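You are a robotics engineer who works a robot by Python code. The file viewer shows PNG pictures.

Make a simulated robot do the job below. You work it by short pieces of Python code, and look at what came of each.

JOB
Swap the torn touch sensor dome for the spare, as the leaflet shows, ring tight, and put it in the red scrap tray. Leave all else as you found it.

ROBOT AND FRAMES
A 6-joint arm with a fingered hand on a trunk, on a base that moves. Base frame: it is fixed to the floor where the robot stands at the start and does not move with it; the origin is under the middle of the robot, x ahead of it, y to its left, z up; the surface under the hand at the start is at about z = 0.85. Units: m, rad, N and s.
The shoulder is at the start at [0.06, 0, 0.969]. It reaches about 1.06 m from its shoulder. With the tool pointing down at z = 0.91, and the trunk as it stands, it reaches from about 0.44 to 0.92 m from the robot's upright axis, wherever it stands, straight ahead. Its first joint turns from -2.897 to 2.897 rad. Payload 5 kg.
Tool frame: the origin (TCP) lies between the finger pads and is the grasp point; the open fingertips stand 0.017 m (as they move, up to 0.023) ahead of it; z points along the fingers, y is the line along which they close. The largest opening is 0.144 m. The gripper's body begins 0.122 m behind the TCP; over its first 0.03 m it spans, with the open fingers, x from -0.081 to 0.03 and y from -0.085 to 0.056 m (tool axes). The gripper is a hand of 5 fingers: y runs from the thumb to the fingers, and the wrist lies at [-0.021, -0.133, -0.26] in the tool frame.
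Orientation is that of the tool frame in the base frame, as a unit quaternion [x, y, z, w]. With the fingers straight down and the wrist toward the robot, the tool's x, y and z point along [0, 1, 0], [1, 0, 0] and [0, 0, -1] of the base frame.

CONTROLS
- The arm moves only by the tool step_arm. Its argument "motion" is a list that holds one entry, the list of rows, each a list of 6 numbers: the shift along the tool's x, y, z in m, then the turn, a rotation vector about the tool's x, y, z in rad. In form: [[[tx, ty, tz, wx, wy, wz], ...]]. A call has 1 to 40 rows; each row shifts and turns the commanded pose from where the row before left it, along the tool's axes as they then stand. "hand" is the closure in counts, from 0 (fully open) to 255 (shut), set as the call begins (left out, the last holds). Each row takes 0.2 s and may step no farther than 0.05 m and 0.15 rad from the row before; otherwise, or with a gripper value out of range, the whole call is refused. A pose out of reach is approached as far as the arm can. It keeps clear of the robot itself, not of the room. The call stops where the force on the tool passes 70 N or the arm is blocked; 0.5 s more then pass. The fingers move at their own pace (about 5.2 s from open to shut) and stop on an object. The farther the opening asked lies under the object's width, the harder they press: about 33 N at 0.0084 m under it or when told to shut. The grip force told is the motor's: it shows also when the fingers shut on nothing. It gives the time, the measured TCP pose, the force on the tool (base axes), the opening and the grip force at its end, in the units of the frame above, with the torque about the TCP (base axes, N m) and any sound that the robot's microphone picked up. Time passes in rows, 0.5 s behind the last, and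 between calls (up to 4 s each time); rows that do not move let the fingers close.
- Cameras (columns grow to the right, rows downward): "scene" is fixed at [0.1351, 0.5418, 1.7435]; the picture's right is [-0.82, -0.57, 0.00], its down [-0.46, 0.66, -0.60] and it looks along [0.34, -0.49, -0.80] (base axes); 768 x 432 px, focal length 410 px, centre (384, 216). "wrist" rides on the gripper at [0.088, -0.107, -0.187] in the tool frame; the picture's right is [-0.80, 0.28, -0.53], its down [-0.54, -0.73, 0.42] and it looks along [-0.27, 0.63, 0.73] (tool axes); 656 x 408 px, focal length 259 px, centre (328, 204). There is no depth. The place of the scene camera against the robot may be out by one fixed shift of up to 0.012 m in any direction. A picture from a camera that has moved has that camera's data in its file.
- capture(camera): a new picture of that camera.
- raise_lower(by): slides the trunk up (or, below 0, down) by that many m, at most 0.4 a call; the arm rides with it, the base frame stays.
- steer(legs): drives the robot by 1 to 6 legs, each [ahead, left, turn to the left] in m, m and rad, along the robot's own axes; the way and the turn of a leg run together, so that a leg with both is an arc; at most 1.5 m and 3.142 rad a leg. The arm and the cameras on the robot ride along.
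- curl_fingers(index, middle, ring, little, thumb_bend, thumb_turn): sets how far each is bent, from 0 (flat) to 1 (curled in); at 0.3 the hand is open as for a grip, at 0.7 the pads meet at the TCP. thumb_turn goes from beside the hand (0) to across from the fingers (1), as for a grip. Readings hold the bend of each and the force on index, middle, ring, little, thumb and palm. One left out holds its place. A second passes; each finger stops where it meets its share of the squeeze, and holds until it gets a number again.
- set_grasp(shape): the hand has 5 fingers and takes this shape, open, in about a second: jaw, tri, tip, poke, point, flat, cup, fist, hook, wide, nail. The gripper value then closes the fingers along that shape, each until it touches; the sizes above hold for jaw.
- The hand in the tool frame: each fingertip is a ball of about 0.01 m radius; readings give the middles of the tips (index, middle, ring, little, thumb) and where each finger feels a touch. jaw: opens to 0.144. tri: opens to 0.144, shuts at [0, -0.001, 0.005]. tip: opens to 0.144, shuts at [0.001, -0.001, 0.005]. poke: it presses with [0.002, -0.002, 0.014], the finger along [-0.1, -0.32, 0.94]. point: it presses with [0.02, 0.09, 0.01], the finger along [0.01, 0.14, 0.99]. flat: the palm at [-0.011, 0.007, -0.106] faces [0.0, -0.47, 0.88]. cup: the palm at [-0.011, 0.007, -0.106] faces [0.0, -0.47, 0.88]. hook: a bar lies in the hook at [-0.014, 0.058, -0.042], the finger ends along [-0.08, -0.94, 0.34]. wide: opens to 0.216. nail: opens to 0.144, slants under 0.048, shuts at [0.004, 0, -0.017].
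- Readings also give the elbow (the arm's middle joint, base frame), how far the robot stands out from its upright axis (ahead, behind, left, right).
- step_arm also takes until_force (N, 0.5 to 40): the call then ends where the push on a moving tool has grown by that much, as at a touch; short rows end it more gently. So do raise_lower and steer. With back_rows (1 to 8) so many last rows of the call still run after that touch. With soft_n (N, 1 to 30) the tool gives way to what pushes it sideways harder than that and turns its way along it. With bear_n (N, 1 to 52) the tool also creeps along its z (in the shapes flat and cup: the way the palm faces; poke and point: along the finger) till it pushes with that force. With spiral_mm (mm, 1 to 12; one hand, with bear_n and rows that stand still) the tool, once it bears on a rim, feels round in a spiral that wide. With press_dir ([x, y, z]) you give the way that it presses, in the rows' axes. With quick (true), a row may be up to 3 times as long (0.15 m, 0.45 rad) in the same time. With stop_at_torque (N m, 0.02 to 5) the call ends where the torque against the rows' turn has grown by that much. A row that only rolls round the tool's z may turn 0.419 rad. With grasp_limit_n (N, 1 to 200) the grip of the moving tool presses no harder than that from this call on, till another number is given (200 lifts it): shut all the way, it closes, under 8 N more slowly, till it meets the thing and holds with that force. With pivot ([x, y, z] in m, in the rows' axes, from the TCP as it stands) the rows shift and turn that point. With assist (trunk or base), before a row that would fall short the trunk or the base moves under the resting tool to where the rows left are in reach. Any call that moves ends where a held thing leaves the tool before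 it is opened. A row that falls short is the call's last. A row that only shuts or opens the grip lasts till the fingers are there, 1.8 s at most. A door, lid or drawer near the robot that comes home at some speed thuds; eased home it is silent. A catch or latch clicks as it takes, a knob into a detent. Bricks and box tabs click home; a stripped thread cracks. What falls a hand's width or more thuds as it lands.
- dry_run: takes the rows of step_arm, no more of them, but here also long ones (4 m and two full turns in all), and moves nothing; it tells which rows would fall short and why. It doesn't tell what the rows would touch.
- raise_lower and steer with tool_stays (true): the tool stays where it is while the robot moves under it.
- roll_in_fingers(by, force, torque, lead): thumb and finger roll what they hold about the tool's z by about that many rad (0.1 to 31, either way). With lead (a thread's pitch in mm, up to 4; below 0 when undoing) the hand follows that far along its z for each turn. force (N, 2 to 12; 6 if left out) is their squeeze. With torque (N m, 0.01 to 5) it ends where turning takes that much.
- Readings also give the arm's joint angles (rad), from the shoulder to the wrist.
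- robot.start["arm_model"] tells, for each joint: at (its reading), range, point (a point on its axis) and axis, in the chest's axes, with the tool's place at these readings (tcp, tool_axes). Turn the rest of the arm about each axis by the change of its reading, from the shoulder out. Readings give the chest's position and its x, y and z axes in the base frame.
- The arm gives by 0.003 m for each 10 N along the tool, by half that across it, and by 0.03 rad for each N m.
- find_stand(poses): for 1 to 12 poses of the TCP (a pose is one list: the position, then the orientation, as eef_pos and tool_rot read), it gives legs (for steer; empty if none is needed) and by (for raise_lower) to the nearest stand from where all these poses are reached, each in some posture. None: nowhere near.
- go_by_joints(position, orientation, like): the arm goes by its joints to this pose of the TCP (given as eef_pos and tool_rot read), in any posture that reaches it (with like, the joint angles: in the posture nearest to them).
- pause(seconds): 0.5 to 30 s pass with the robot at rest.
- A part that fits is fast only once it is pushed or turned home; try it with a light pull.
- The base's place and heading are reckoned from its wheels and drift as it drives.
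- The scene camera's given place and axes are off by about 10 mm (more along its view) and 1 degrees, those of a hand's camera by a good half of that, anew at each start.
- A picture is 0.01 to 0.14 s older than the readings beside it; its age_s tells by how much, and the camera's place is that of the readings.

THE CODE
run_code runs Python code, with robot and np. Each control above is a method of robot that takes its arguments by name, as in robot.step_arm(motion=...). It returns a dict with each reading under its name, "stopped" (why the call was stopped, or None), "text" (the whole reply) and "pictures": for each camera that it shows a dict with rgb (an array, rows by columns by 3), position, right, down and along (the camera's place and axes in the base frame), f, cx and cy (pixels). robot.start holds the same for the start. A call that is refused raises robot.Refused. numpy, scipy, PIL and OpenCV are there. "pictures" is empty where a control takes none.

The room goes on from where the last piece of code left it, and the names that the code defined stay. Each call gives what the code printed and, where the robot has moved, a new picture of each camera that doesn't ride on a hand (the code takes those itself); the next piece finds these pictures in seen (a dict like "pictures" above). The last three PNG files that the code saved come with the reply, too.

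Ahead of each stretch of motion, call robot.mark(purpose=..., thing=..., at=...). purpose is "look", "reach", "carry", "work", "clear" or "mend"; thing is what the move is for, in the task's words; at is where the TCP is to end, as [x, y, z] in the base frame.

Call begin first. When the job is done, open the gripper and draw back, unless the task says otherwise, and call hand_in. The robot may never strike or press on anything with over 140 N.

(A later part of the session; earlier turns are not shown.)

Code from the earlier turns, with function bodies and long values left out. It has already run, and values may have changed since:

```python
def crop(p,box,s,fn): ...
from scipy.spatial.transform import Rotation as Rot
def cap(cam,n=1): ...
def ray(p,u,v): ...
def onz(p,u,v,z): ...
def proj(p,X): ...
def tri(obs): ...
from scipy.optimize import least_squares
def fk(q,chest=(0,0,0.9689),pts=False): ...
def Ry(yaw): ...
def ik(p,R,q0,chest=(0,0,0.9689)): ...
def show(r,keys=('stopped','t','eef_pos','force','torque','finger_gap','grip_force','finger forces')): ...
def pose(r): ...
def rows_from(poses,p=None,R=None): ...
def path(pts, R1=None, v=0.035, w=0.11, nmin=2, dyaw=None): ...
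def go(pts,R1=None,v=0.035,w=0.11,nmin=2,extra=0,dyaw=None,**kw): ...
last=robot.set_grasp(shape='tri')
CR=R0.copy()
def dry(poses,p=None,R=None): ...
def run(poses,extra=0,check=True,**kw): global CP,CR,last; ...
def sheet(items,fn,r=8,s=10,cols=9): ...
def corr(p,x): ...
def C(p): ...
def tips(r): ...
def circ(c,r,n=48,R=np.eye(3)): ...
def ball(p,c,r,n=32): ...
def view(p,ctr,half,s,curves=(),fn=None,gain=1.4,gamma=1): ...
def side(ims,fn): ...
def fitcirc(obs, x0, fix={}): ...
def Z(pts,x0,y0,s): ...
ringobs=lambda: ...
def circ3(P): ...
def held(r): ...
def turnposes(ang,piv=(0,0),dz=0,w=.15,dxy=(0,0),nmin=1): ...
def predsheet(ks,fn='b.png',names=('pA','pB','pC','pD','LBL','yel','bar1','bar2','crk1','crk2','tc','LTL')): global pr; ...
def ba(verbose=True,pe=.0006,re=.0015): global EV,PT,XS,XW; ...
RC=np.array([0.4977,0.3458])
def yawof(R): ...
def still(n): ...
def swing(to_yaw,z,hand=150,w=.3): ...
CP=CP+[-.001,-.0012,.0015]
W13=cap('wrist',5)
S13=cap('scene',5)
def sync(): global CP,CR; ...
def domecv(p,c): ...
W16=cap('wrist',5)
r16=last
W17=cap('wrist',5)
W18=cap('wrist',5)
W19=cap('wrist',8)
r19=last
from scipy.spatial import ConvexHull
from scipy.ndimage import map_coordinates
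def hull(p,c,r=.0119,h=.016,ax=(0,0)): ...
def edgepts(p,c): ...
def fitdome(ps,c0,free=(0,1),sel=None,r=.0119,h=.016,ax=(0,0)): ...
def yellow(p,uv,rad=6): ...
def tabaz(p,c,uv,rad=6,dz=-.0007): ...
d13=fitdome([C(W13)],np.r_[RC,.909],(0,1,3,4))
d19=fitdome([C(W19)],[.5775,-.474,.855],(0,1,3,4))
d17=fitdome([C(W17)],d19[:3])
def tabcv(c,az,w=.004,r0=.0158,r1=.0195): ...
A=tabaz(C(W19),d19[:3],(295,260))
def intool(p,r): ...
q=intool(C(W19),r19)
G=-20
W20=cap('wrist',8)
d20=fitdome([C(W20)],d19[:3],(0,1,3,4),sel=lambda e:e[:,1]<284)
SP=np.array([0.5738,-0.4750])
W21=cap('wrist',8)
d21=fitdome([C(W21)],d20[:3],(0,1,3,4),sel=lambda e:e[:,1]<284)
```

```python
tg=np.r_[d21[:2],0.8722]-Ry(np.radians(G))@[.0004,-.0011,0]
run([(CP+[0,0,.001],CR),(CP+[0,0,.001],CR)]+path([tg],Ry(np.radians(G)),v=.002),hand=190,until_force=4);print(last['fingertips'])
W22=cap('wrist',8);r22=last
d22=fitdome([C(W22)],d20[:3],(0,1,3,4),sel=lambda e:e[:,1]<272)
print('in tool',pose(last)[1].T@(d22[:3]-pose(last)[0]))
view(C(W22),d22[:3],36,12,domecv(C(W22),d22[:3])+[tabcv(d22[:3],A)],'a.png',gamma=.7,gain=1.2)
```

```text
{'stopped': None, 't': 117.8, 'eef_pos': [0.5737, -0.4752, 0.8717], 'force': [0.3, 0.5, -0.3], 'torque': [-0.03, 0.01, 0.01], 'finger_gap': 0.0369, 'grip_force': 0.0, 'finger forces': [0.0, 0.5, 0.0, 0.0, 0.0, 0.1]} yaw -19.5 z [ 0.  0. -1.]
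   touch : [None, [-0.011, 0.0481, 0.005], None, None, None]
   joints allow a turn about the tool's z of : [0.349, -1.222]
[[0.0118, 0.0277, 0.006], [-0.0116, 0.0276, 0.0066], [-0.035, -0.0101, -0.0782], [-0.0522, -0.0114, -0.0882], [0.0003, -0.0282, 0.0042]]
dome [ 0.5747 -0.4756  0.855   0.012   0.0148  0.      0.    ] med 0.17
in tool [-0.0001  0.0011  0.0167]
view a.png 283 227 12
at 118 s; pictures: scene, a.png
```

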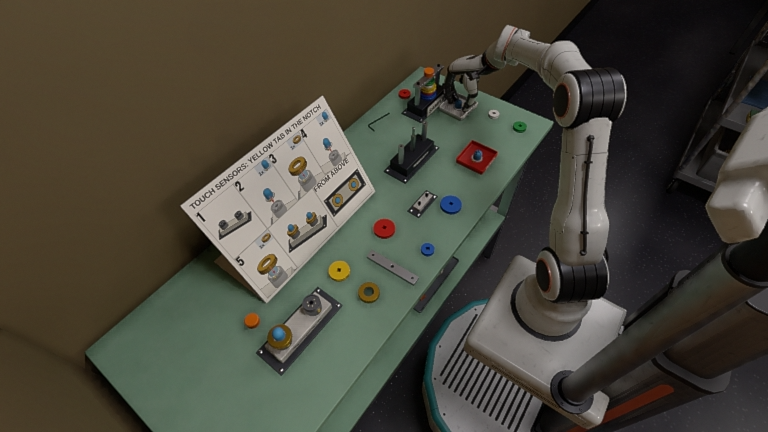

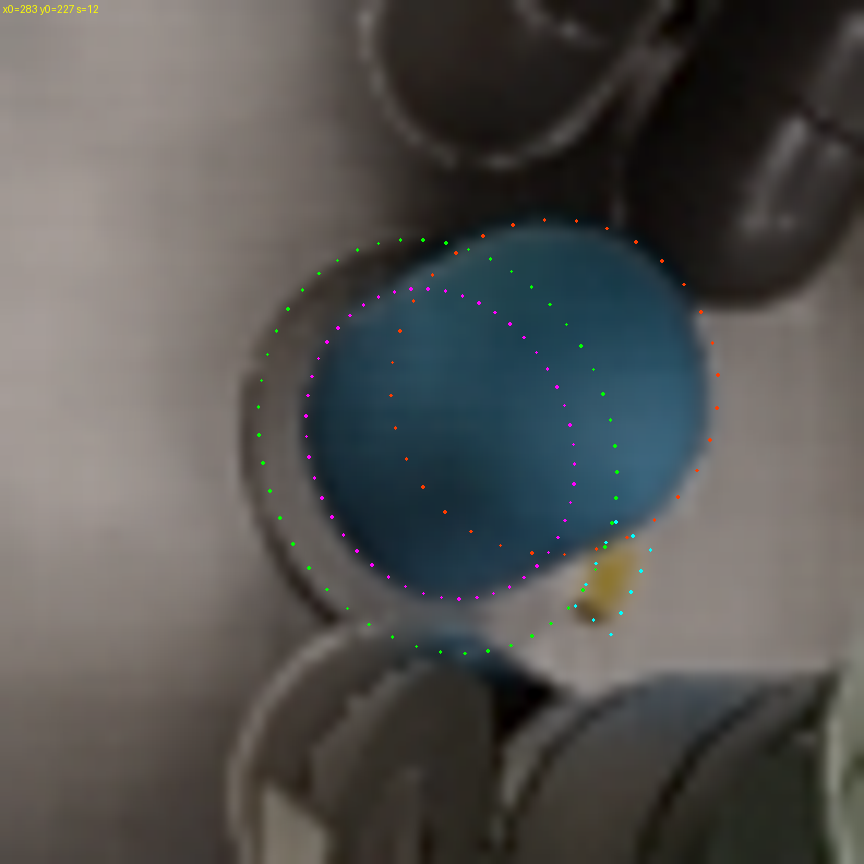

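```python
tabaz(C(W22),d22[:3],proj(C(W22),tabcv(d22[:3],A).mean(0)))
run([(CP+[0.0005,0,.0007],CR)],extra=4,hand=255,grasp_limit_n=6);held(last)
W23=cap('wrist',8);r23=last
d23=fitdome([C(W23)],d22[:3],(0,1,5,6),sel=lambda e:e[:,1]<270,h=.0146,r=.012)
print('in tool',pose(last)[1].T@(d23[:3]-pose(last)[0]))
tabaz(C(W23),d23[:3],proj(C(W23),tabcv(d23[:3],A).mean(0)))
view(C(W23),d23[:3],36,12,domecv(C(W23),d23[:3])+[tabcv(d23[:3],A)],'a.png',gamma=.7,gain=1.2)
```

```text
tab [333.7977 275.4513] az -118.7 r 0.0178
{'stopped': None, 't': 120.1, 'eef_pos': [0.5757, -0.475, 0.8741], 'force': [0.8, -0.5, 0.1], 'torque': [-0.03, 0.02, -0.01], 'finger_gap': 0.0162, 'grip_force': 4.4, 'finger forces': [1.7, 2.3, 0.0, 0.0, 3.8, 0.0]} yaw -19.5 z [ 0.     0.003 -1.   ]
   mean force : [-0.19, -0.05, 0.0]
   touch : [[0.0072, 0.0093, 0.0045], [-0.0056, 0.008, 0.0061], None, None, [0.0019, -0.013, 0.004]]
   joints allow a turn about the tool's z of : [0.349, -1.222]
   tips circle [ 0.0013 -0.001 ] 0.0201 base [ 0.5752 -0.4735  0.8691] touch circle (array([ 0.0018, -0.0012]), np.float64(0.011804004409283997))
dome [ 0.5751 -0.4743  0.855   0.012   0.0146  0.0567  0.0181] med 0.13
in tool [ 0.0005 -0.0008  0.0191]
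tab [333.1198 274.6605] az -110.6 r 0.0186
view a.png 281 228 12
at 120 s; pictures: scene, a.png
```

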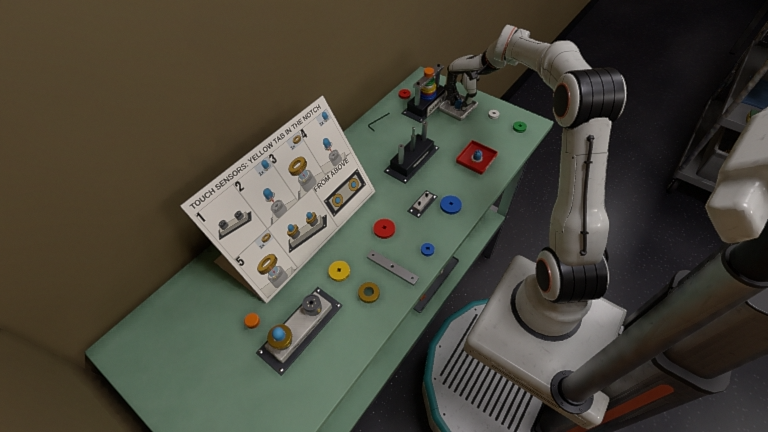

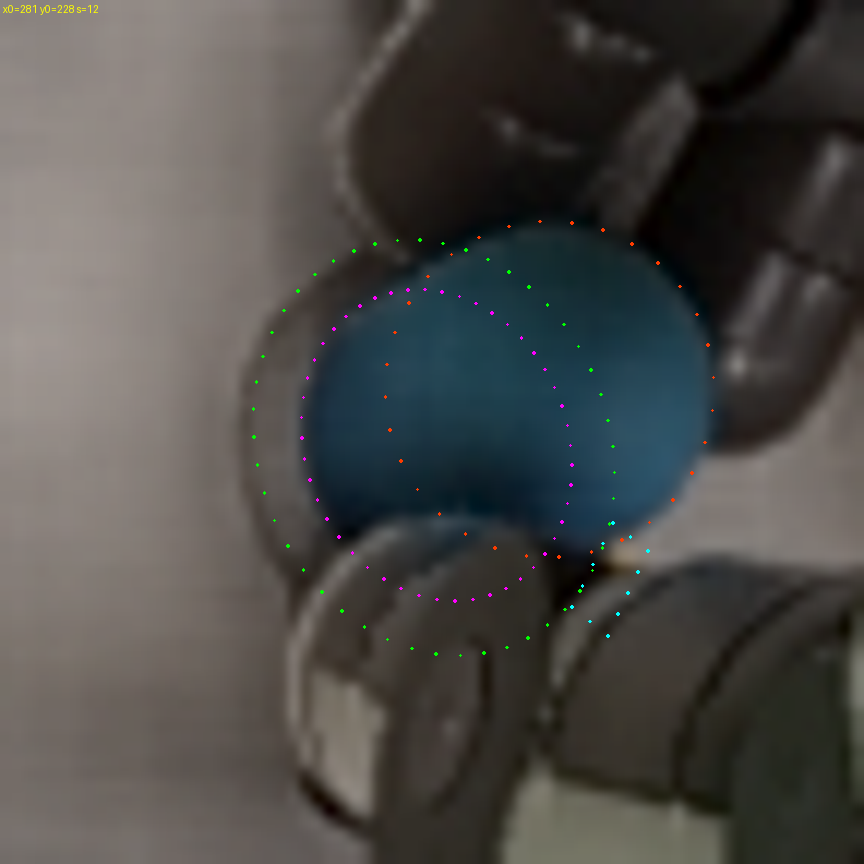

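```python
YI=-19.5+(177.4-360+118.2);print(YI)
robot.mark(purpose='carry',thing='spare dome',at=[*RC,0.928])
sync()
P=path([[0.575,-0.475,1.06],[0.49,-0.42,1.05],[0.49,-0.05,1.04],[0.515,0.30,1.02],np.r_[RC,0.957]],Ry(np.radians(YI)),v=.04,w=.13)
print([(p.round(3).tolist(),round(yawof(R))) for p,R in P])
run(P);held(last)
W24=cap('wrist',8);r24=last;S24=cap('scene',12)
t,R=pose(last);c=t+R@[.0005,-.0008,.0191]
d24=fitdome([C(W24)],c,(0,1,5,6),sel=lambda e:e[:,1]<270,h=.0146,r=.012);print('in tool',R.T@(d24[:3]-t))
sock=[circ(np.r_[RC,.909],.019),circ(np.r_[RC,.906],.0045),tabcv(np.r_[RC,.909],177.4)]
side([view(C(W24),np.r_[RC,.925],40,11,domecv(C(W24),d24[:3])+sock,gamma=.7,gain=1.2),view(C(S24),np.r_[RC,.925],22,20,[tabcv(d24[:3],177.4)]+sock,gamma=.7,gain=1.2)],'a.png')
```

```text
-83.89999999999999
[([0.575, -0.475, 0.887], -20), ([0.574, -0.474, 0.913], -22), ([0.568, -0.467, 0.951], -25), ([0.558, -0.449, 0.984], -28), ([0.547, -0.419, 1.007], -30), ([0.537, -0.384, 1.02], -33), ([0.529, -0.346, 1.028], -36), ([0.523, -0.308, 1.032], -38), ([0.518, -0.269, 1.034], -41), ([0.514, -0.23, 1.035], -44), ([0.511, -0.191, 1.035], -46), ([0.508, -0.152, 1.035], -49), ([0.507, -0.112, 1.034], -52), ([0.505, -0.073, 1.032], -54), ([0.504, -0.034, 1.03], -57), ([0.503, 0.005, 1.027], -60), ([0.503, 0.044, 1.024], -62), ([0.503, 0.083, 1.02], -65), ([0.503, 0.122, 1.016], -68), ([0.503, 0.161, 1.011], -70), ([0.503, 0.2, 1.005], -73), ([0.503, 0.238, 0.999], -76), ([0.503, 0.276, 0.99], -79), ([0.502, 0.314, 0.978], -81), ([0.5, 0.337, 0.966], -83), ([0.498, 0.346, 0.957], -84)]
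{'stopped': None, 't': 126.4, 'eef_pos': [0.4983, 0.3455, 0.9556], 'force': [-1.2, 0.9, -0.5], 'torque': [-0.03, 0.0, -0.02], 'finger_gap': 0.0147, 'grip_force': 3.8, 'finger forces': [1.7, 1.4, 0.1, 0.0, 2.9, 0.0]} yaw -83.9 z [-0.002  0.004 -1.   ]
   touch : [[0.0086, 0.0103, 0.0061], [-0.0062, 0.0083, 0.0055], None, None, [0.0014, -0.0117, 0.0036]]
   joints allow a turn about the tool's z of : [0.349, -4.014]
   tips circle [ 0.0017 -0.0006] 0.0205 base [0.4999 0.3463 0.9506] touch circle (array([0.0024, 0.0001]), np.float64(0.011883880596055))
dome [ 0.5007  0.3466  0.9365  0.012   0.0146  0.1881 -0.1607] med 0.3
in tool [ 0.0025 -0.0008  0.0191]
view None 272 228 11
view None 287 276 20
at 126 s; pictures: scene, a.png
```

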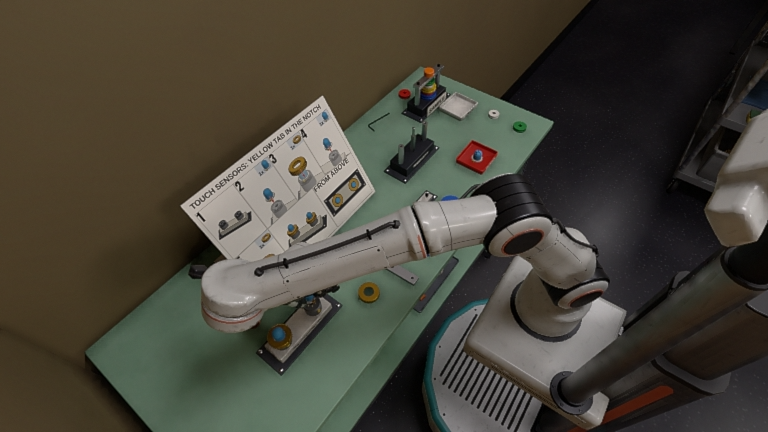

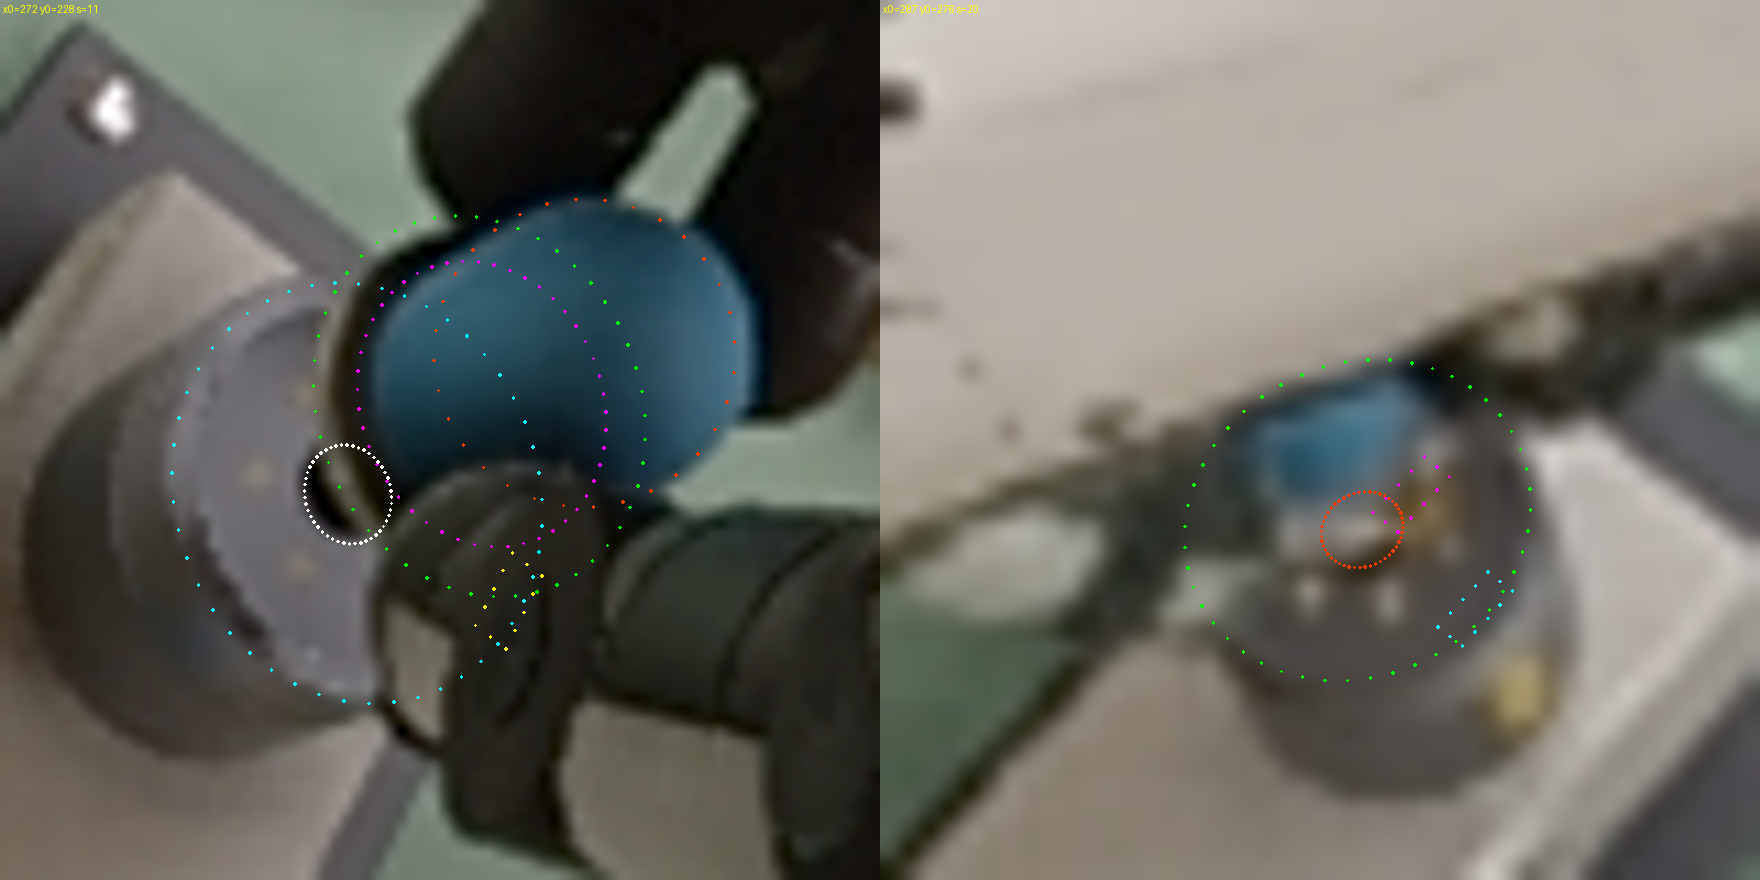

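```python
def toolcv(q,c): c=np.array(c);return [circ(c,.012),circ(c,.016),ball(q,c-[0,0,.015],.012),circ(c+[0,0,.003],.016)]
ims=[]
for W,r in ((W16,r16),(W23,r23),(W24,r24)):
    q=intool(C(W),r);ims.append(view(q,(319,263),27,11,toolcv(q,[.0002,-.0008,.0191]),gamma=.6,gain=1.2))
side(ims,'a.png')
```

```text
view None 292 236 11
view None 292 236 11
view None 292 236 11
at 126 s; pictures: a.png
```

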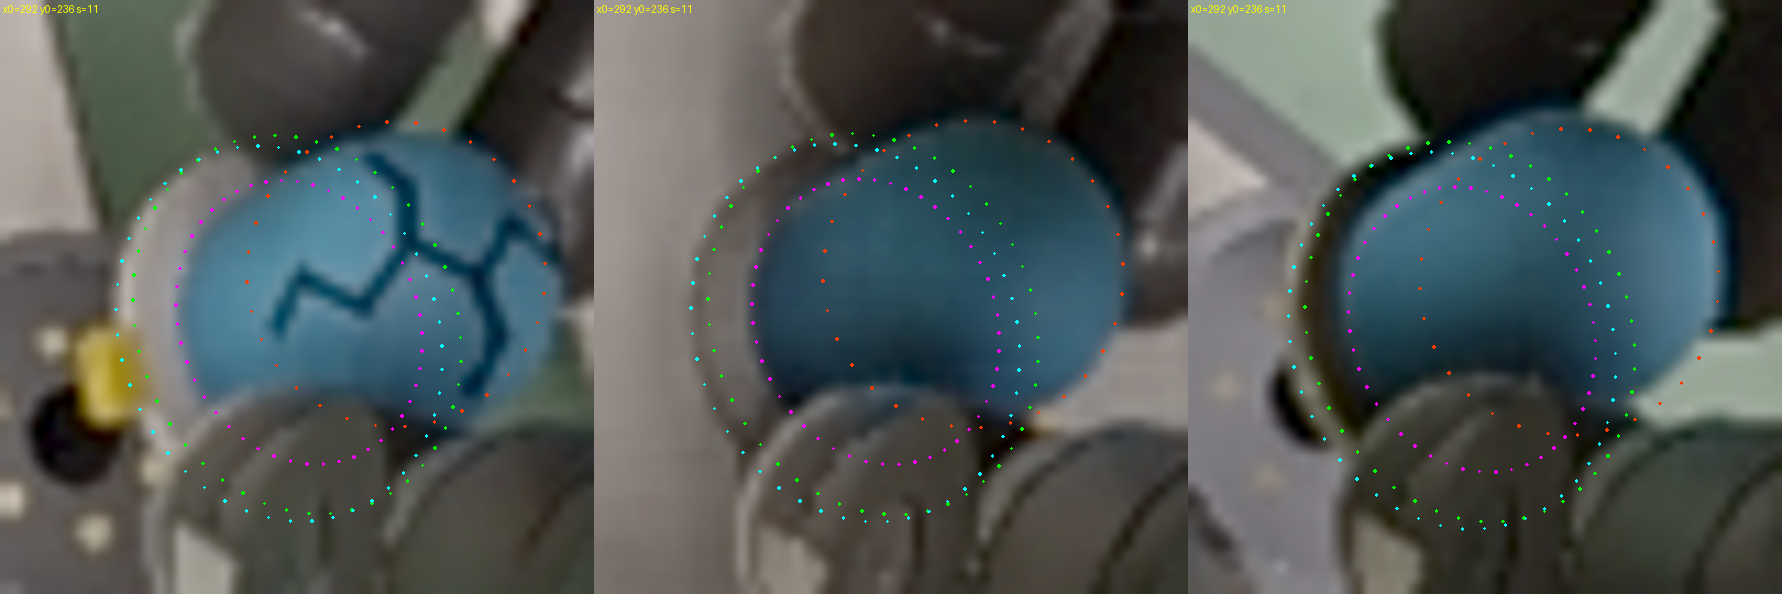

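```python
sync();RI=Ry(np.radians(YI))
go(np.r_[RC,0.934]-RI@[.0002,.0004,0],RI,v=.006);held(last)
W25=cap('wrist',8);r25=last;S25=cap('scene',12)
t,R=pose(last);c=t+R@[.0007,.0007,.0191];print(c)
side([view(C(W25),np.r_[RC,.912],34,13,domecv(C(W25),c)+sock[:1],gamma=.6,gain=1.2),view(C(S25),np.r_[RC,.912],18,24,[tabcv(c,177.4)]+sock[:1],gamma=.7,gain=1.2)],'a.png')
```

```text
{'stopped': None, 't': 127.9, 'eef_pos': [0.497, 0.3472, 0.9328], 'force': [-0.1, 0.7, 0.5], 'torque': [-0.03, 0.01, 0.03], 'finger_gap': 0.0147, 'grip_force': 4.0, 'finger forces': [1.7, 1.5, 0.0, 0.1, 2.9, 0.0]} yaw -83.8 z [ 0.002 -0.008 -1.   ]
   touch : [[0.008, 0.0102, 0.0064], [-0.006, 0.0084, 0.0053], None, None, [0.0025, -0.0114, 0.0036]]
   joints allow a turn about the tool's z of : [0.524, -1.92]
   tips circle [ 0.0017 -0.0006] 0.0205 base [0.4986 0.348  0.9278] touch circle (array([0.0022, 0.0002]), np.float64(0.011588366709009111))
[0.4978 0.3464 0.9137]
view None 282 230 13
view None 292 283 24
at 128 s; pictures: scene, a.png
```

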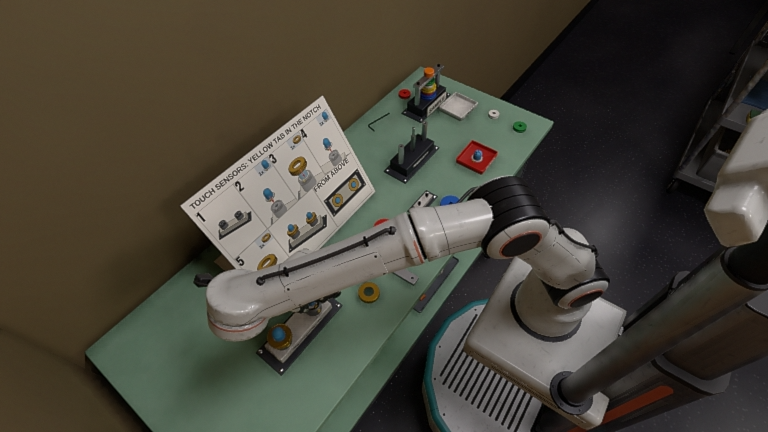

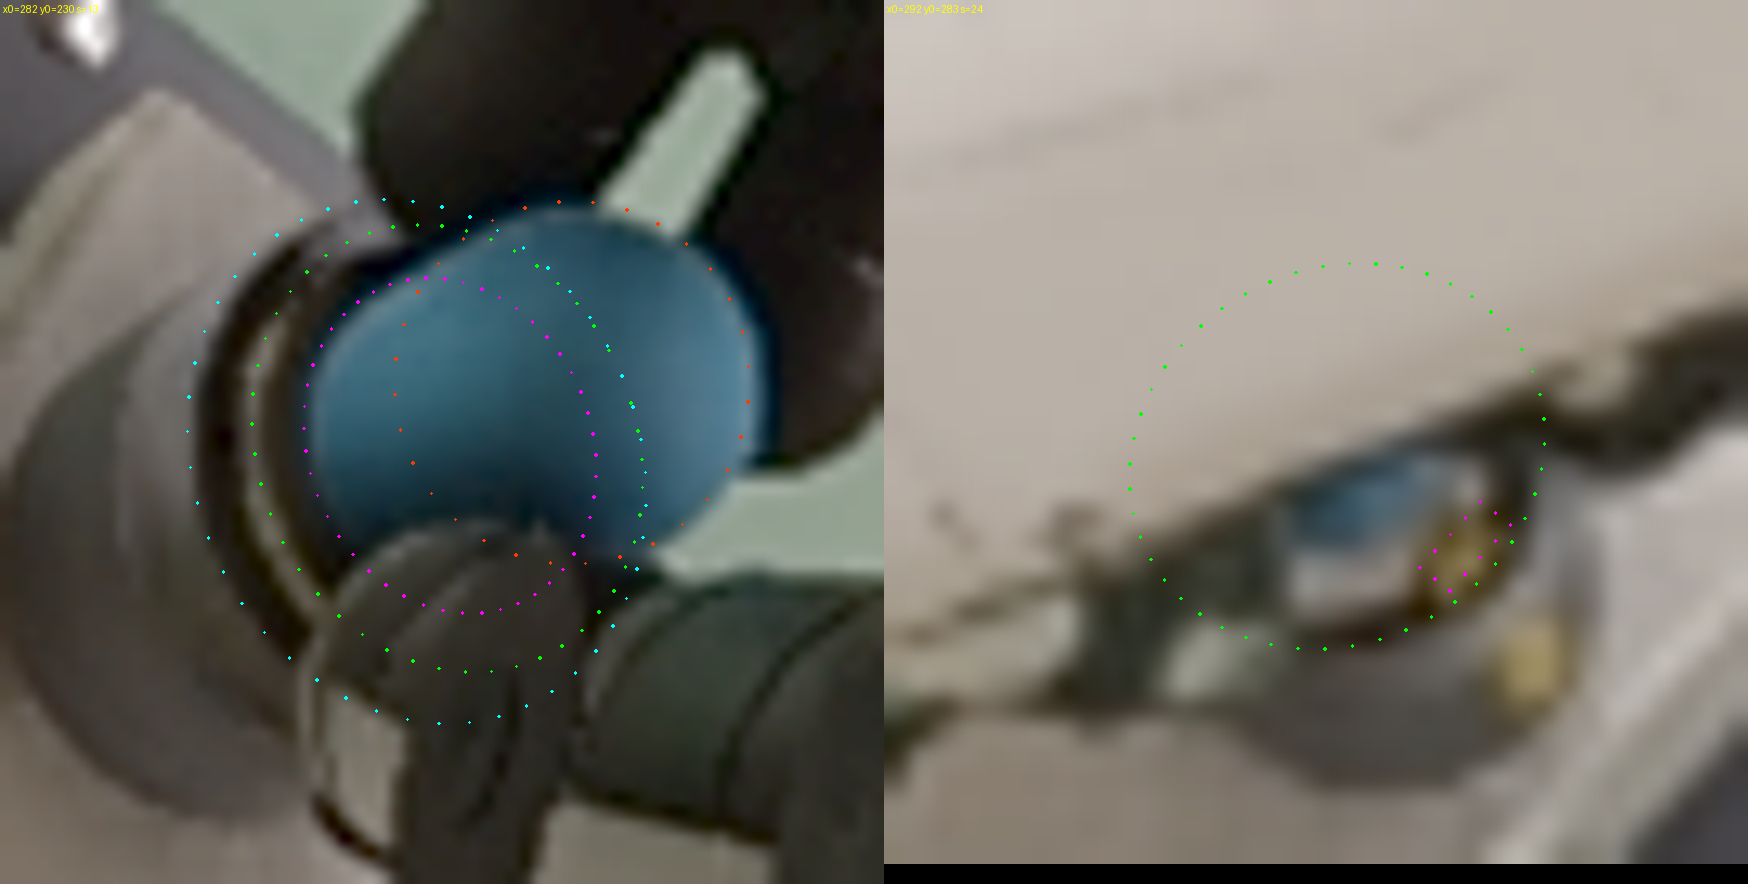

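```python
robot.mark(purpose='work',thing='spare dome',at=[*RC,0.928])
sync()
go(CP+[-.0007,0,-.0065],v=.0012,until_force=3,extra=2);held(last)
W26=cap('wrist',8);r26=last;S26=cap('scene',12)
t,R=pose(last);c=np.r_[RC,.909];print(t+R@[.0007,.0007,.0191])
side([view(C(W26),np.r_[RC,.912],34,13,domecv(C(W26),c)+sock[:1],gamma=.6,gain=1.2),view(C(S26),np.r_[RC,.912],18,24,[tabcv(c,177.4)]+sock[:1],gamma=.7,gain=1.2)],'a.png')
```

```text
{'stopped': "stopped in row 8: the force on the tool changed by as much as was asked; the commanded pose now lies on the row's line, as far along as the tool got", 't': 130.0, 'eef_pos': [0.4973, 0.3467, 0.9297], 'force': [-0.1, -0.4, 2.2], 'torque': [-0.03, -0.01, 0.03], 'finger_gap': 0.0159, 'grip_force': 4.5, 'finger forces': [2.0, 3.8, 0.1, 0.0, 3.4, 0.0]} yaw -83.8 z [ 0.002 -0.006 -1.   ]
   touch : [[0.0068, 0.01, 0.0048], [-0.0066, 0.0083, 0.009], None, None, [0.0012, -0.0114, 0.0037]]
   joints allow a turn about the tool's z of : [0.698, -1.92]
   stopped in row 8 : the force on the tool changed by as much as was asked; the commanded pose now lies on the row's line, as far along as the tool got
   tips circle [ 0.0017 -0.0006] 0.0205 base [0.4989 0.3475 0.9247] touch circle (array([0.0013, 0.    ]), np.float64(0.011417521700529287))
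[0.4981 0.346  0.9106]
view None 284 230 13
view None 292 283 24
at 130 s; pictures: scene, a.png
```

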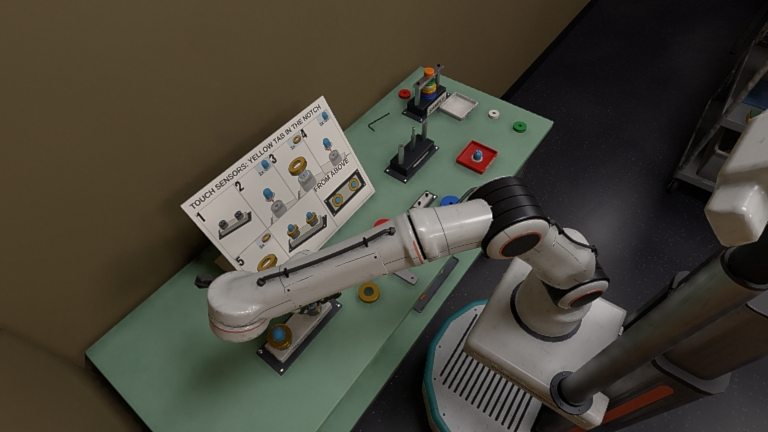

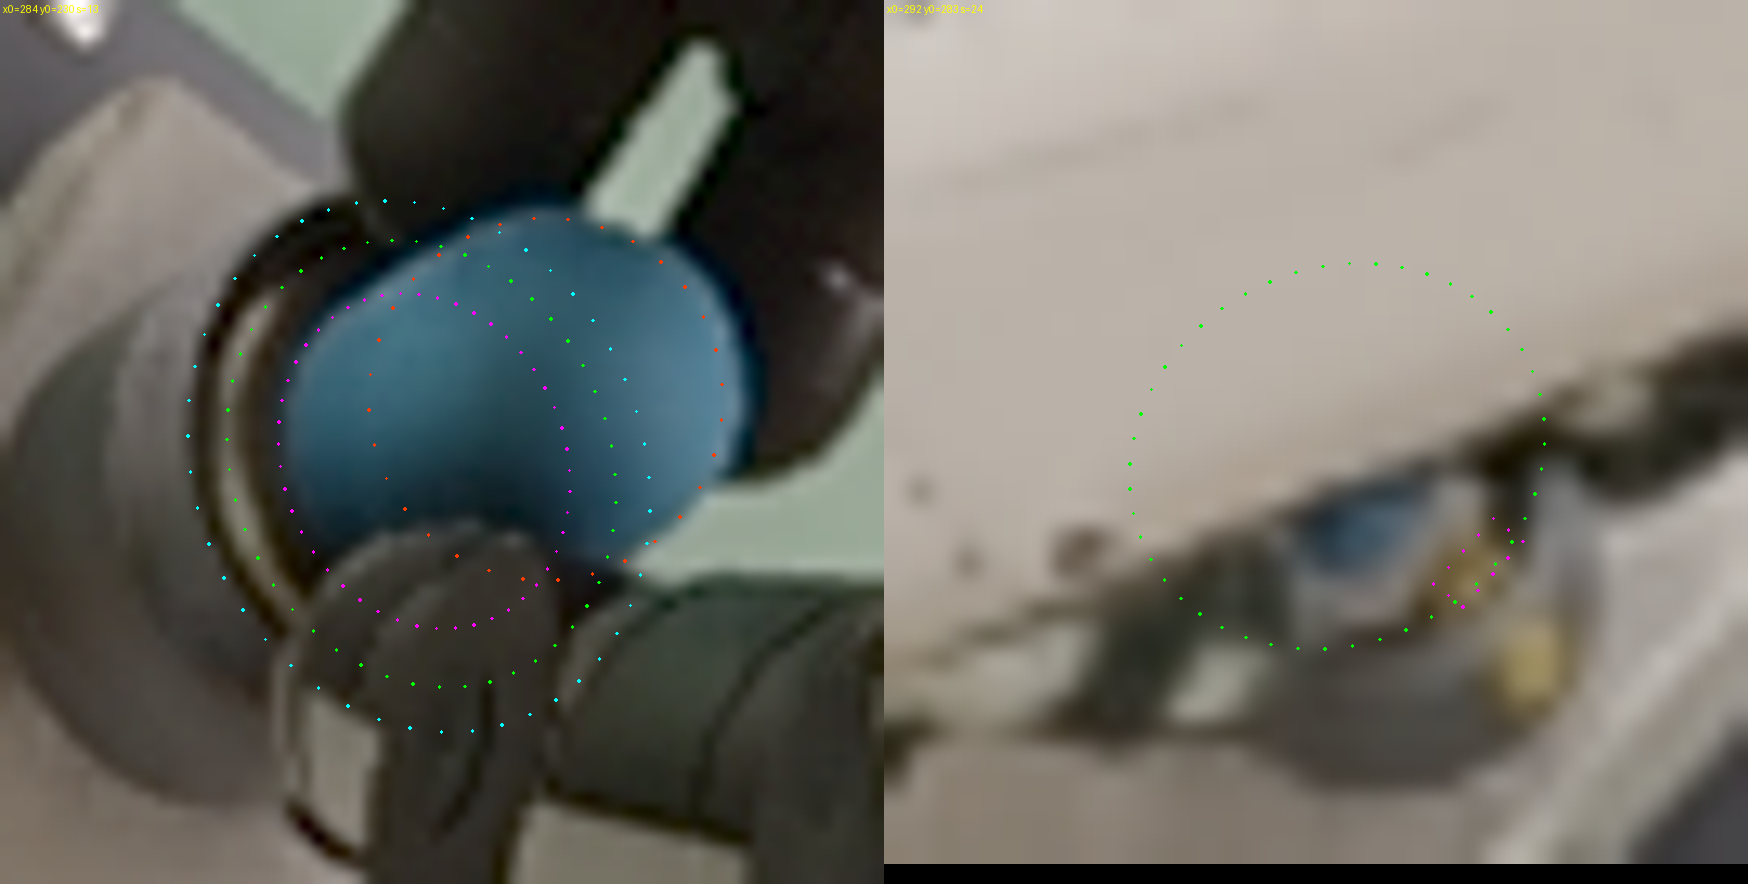

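```python
run([(CP+[-.0008,-.0002,-.0003],CR),(CP+[-.0016,-.0004,-.0008],CR),(CP+[-.0018,-.0005,-.002],CR)],extra=2);held(last)
W27=cap('wrist',8);r27=last;S27=cap('scene',12)
t,R=pose(last);c=np.r_[RC,.909];print(t+R@[.0007,.0007,.0191])
side([view(C(W27),np.r_[RC,.912],34,13,domecv(C(W27),c)+sock[:1],gamma=.6,gain=1.2),view(C(S27),np.r_[RC,.912],18,24,[tabcv(c,177.4)]+sock[:1],gamma=.7,gain=1.2)],'a.png')
```

```text
{'stopped': None, 't': 131.1, 'eef_pos': [0.4941, 0.3461, 0.9271], 'force': [1.0, -1.2, 2.7], 'torque': [0.0, 0.02, 0.01], 'finger_gap': 0.0166, 'grip_force': 5.7, 'finger forces': [3.4, 4.8, 0.0, 0.1, 4.7, 0.0]} yaw -83.8 z [ 0.002 -0.006 -1.   ]
   mean force : [1.13, -0.65, 2.7]
   touch : [[0.007, 0.0114, 0.0049], [-0.0079, 0.0083, 0.0089], None, None, [0.0004, -0.0122, 0.005]]
   joints allow a turn about the tool's z of : [0.698, -1.92]
   tips circle [ 0.0029 -0.0012] 0.0204 base [0.4968 0.3476 0.9221] touch circle (array([0.0016, 0.0002]), np.float64(0.012453007760347842))
[0.4949 0.3454 0.908 ]
view None 283 229 13
view None 292 283 24
at 131 s; pictures: scene, a.png
```

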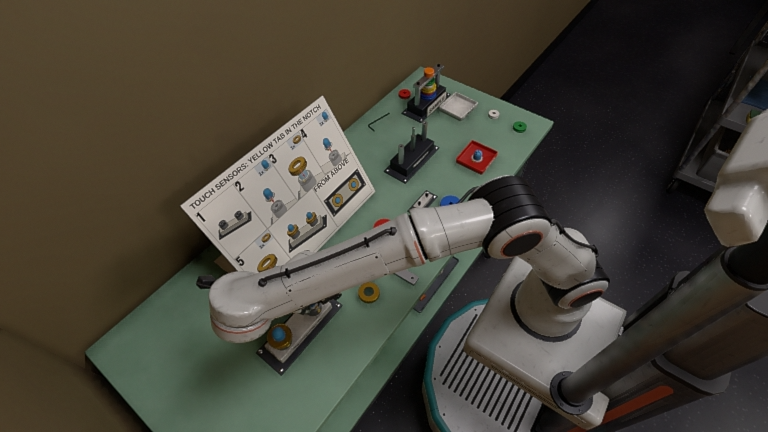

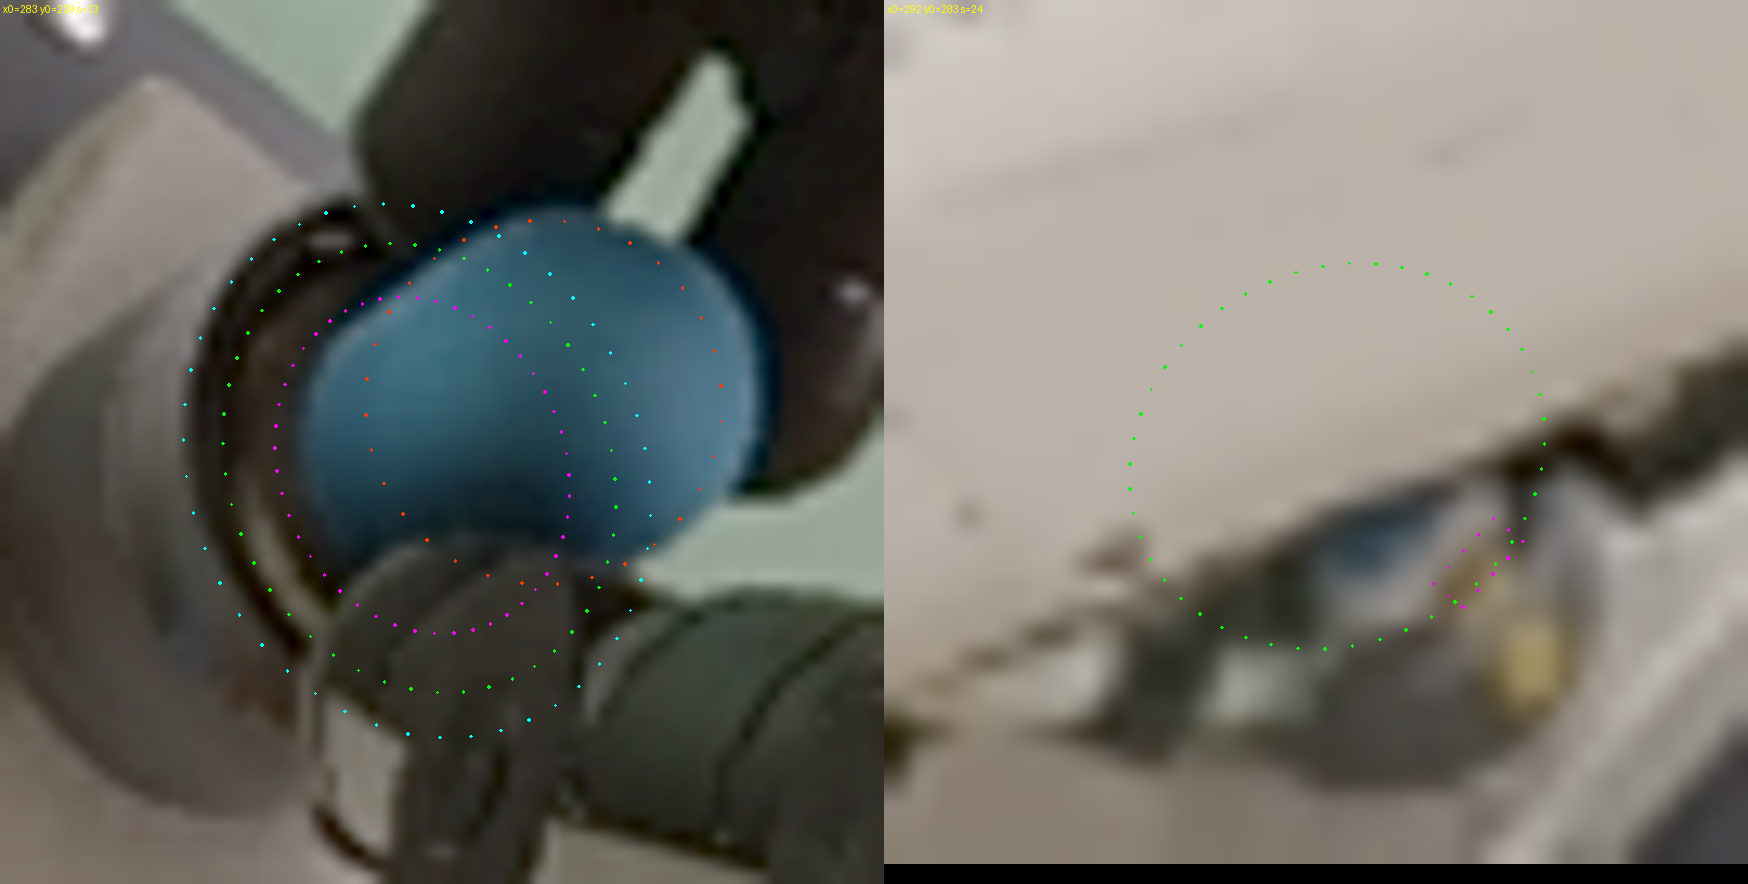

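```python
run([(CP+[.001,-.0003,0],CR),(CP+[.0018,-.0005,0],CR)],extra=1);held(last)
W28=cap('wrist',6);r28=last
robot.mark(purpose='clear',thing='spare dome',at=[*RC,0.93])
run([(CP,CR),(CP+[0,0,.001],CR),(CP+[0,0,.002],CR)],hand=165)
W29=cap('wrist',8);r29=last;S29=cap('scene',12)
side([view(C(W28),np.r_[RC,.912],34,9,domecv(C(W28),c)+sock[:1],gamma=.6,gain=1.2),view(C(W29),np.r_[RC,.912],34,9,domecv(C(W29),c)+sock[:1],gamma=.6,gain=1.2),view(C(S29),np.r_[RC,.912],18,16,[tabcv(c,177.4)]+sock[:1],gamma=.7,gain=1.2)],'a.png')
view(C(W29),np.r_[RC,.912],34,14,[],'b.png',gamma=.6,gain=1.3)
```

```text
{'stopped': None, 't': 132.0, 'eef_pos': [0.495, 0.3454, 0.9273], 'force': [-0.5, -1.4, 3.6], 'torque': [0.02, 0.06, -0.01], 'finger_gap': 0.0169, 'grip_force': 6.2, 'finger forces': [3.0, 5.2, 0.0, 0.1, 5.2, 0.0]} yaw -83.8 z [ 0.    -0.006 -1.   ]
   touch : [[0.0065, 0.0098, 0.0037], [-0.0077, 0.0077, 0.009], None, None, [0.0011, -0.0129, 0.0049]]
   joints allow a turn about the tool's z of : [0.698, -1.92]
   tips circle [ 0.0029 -0.0012] 0.0204 base [0.4977 0.3469 0.9223] touch circle (array([ 0.0008, -0.0008]), np.float64(0.012062581323843689))
{'stopped': None, 't': 134.0, 'eef_pos': [0.4968, 0.3446, 0.929], 'force': [0.6, -0.9, 0.6], 'torque': [0.0, -0.04, -0.03], 'finger_gap': 0.0511, 'grip_force': 0.1, 'finger forces': [0.0, 0.1, 0.0, 0.1, 0.1, 0.1]} yaw -83.8 z [ 0.002 -0.006 -1.   ]
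   joints allow a turn about the tool's z of : [0.698, -1.92]
view None 282 229 9
view None 283 230 9
view None 292 283 16
view b.png 283 230 14
at 134 s; pictures: scene, a.png, b.png
```

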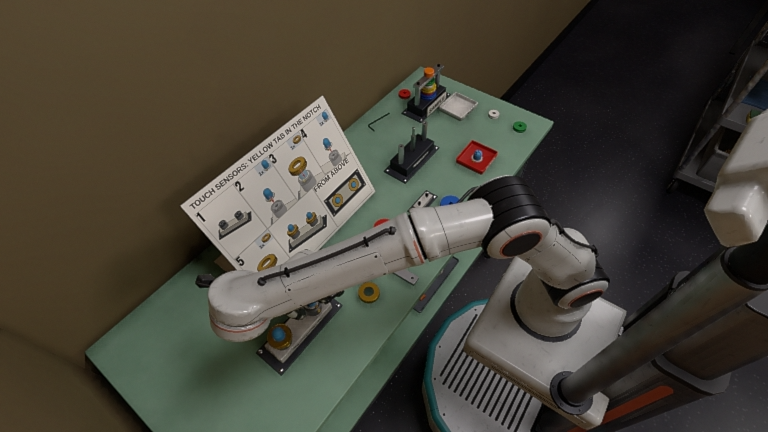

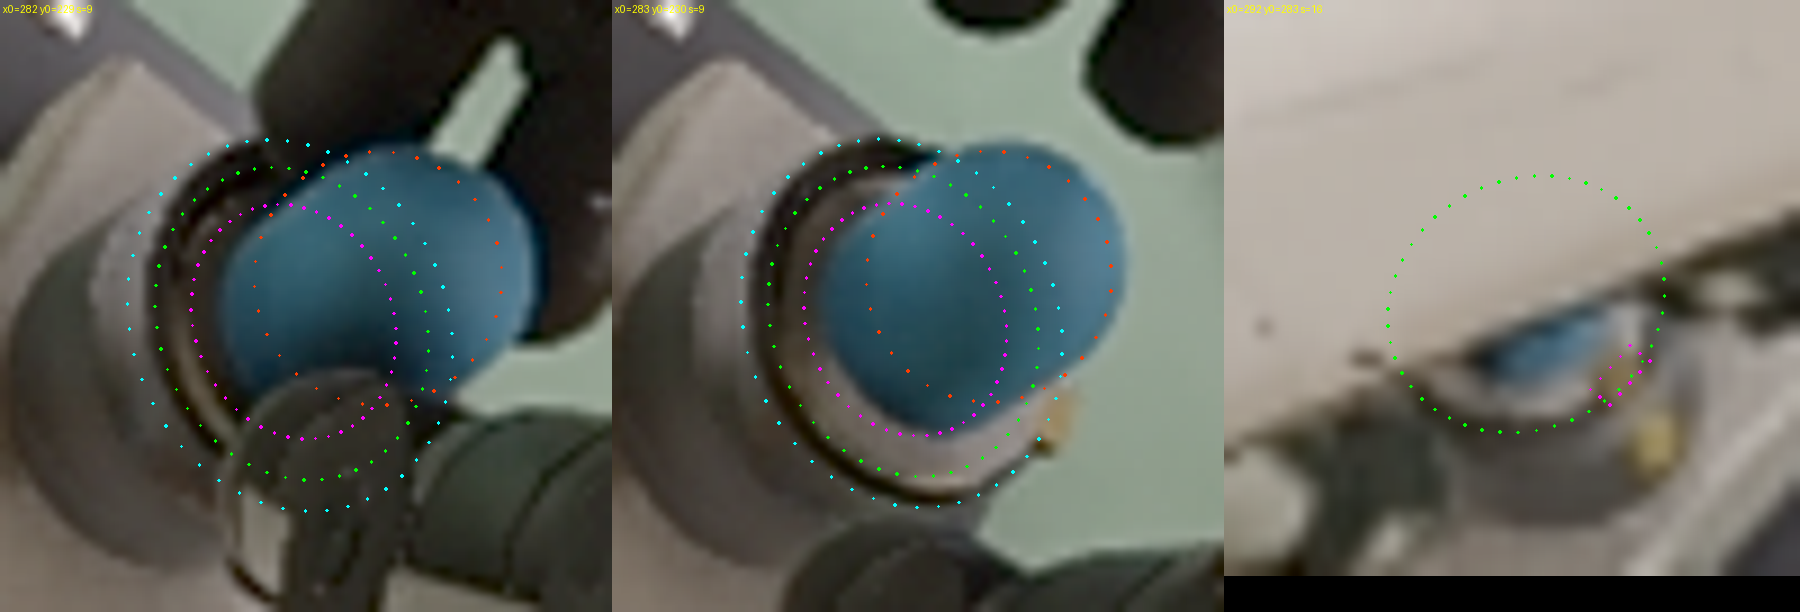

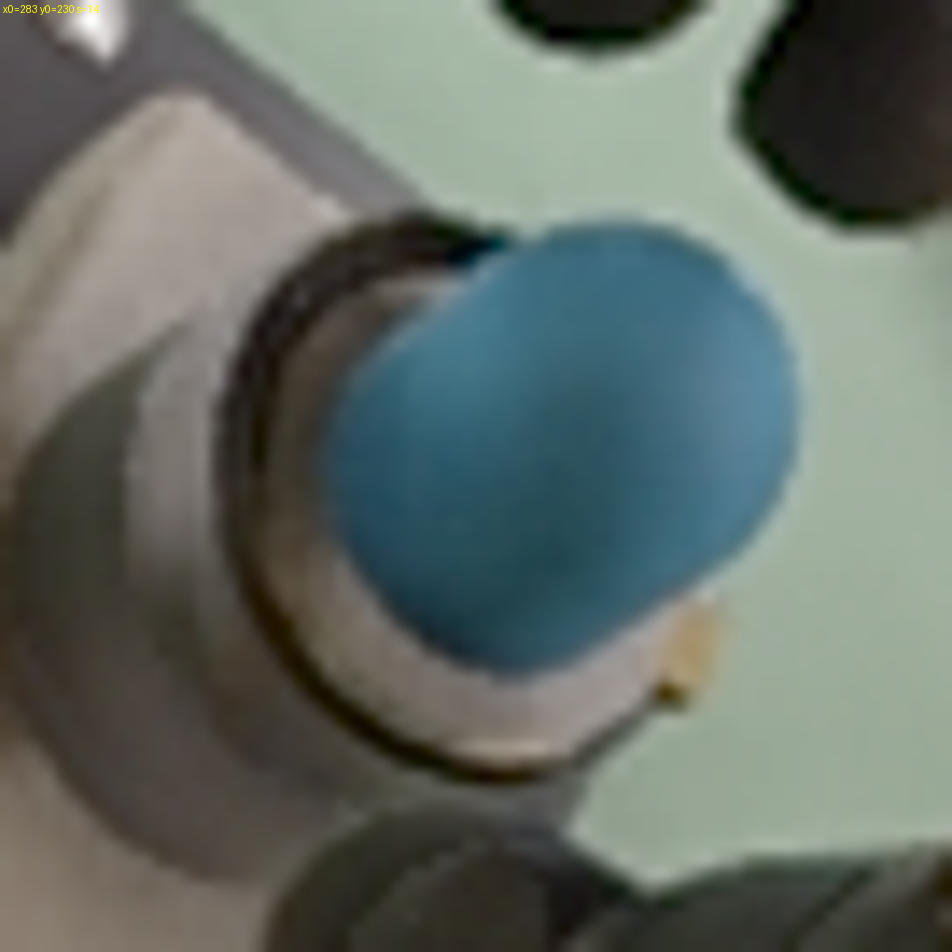

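```python
robot.mark(purpose='clear',thing='spare dome',at=[*RC,0.961])
sync()
go([np.r_[RC,0.96],[0.4986,0.3463,0.961]],Ry(np.radians(50)),w=.2,dyaw=None) if False else None
P=path([[0.4986,0.3463,0.961]],Ry(np.radians(50)),w=.14)
run(P)
W30=cap('wrist',8);r30=last;S30=cap('scene',12)
side([view(C(W),np.r_[RC,.912],29,15,[],gamma=.7,gain=1.2) for W in (W13,W30)],'a.png')
side([view(C(W),np.r_[RC,.912],16,22,[],gamma=.7,gain=1.2) for W in (S13,S30)],'b.png')
```

```text
{'stopped': None, 't': 138.1, 'eef_pos': [0.4991, 0.347, 0.9619], 'force': [0.6, 0.2, 0.2], 'torque': [0.04, 0.02, 0.01], 'finger_gap': 0.0511, 'grip_force': 0.0, 'finger forces': [0.0, 0.0, 0.1, 0.1, 0.0, 0.0]} yaw 49.8 z [-0.001 -0.002 -1.   ]
   joints allow a turn about the tool's z of : [2.793, -1.745]
view None 274 244 15
view None 274 246 15
view None 294 285 22
view None 294 285 22
at 138 s; pictures: scene, a.png, b.png
```

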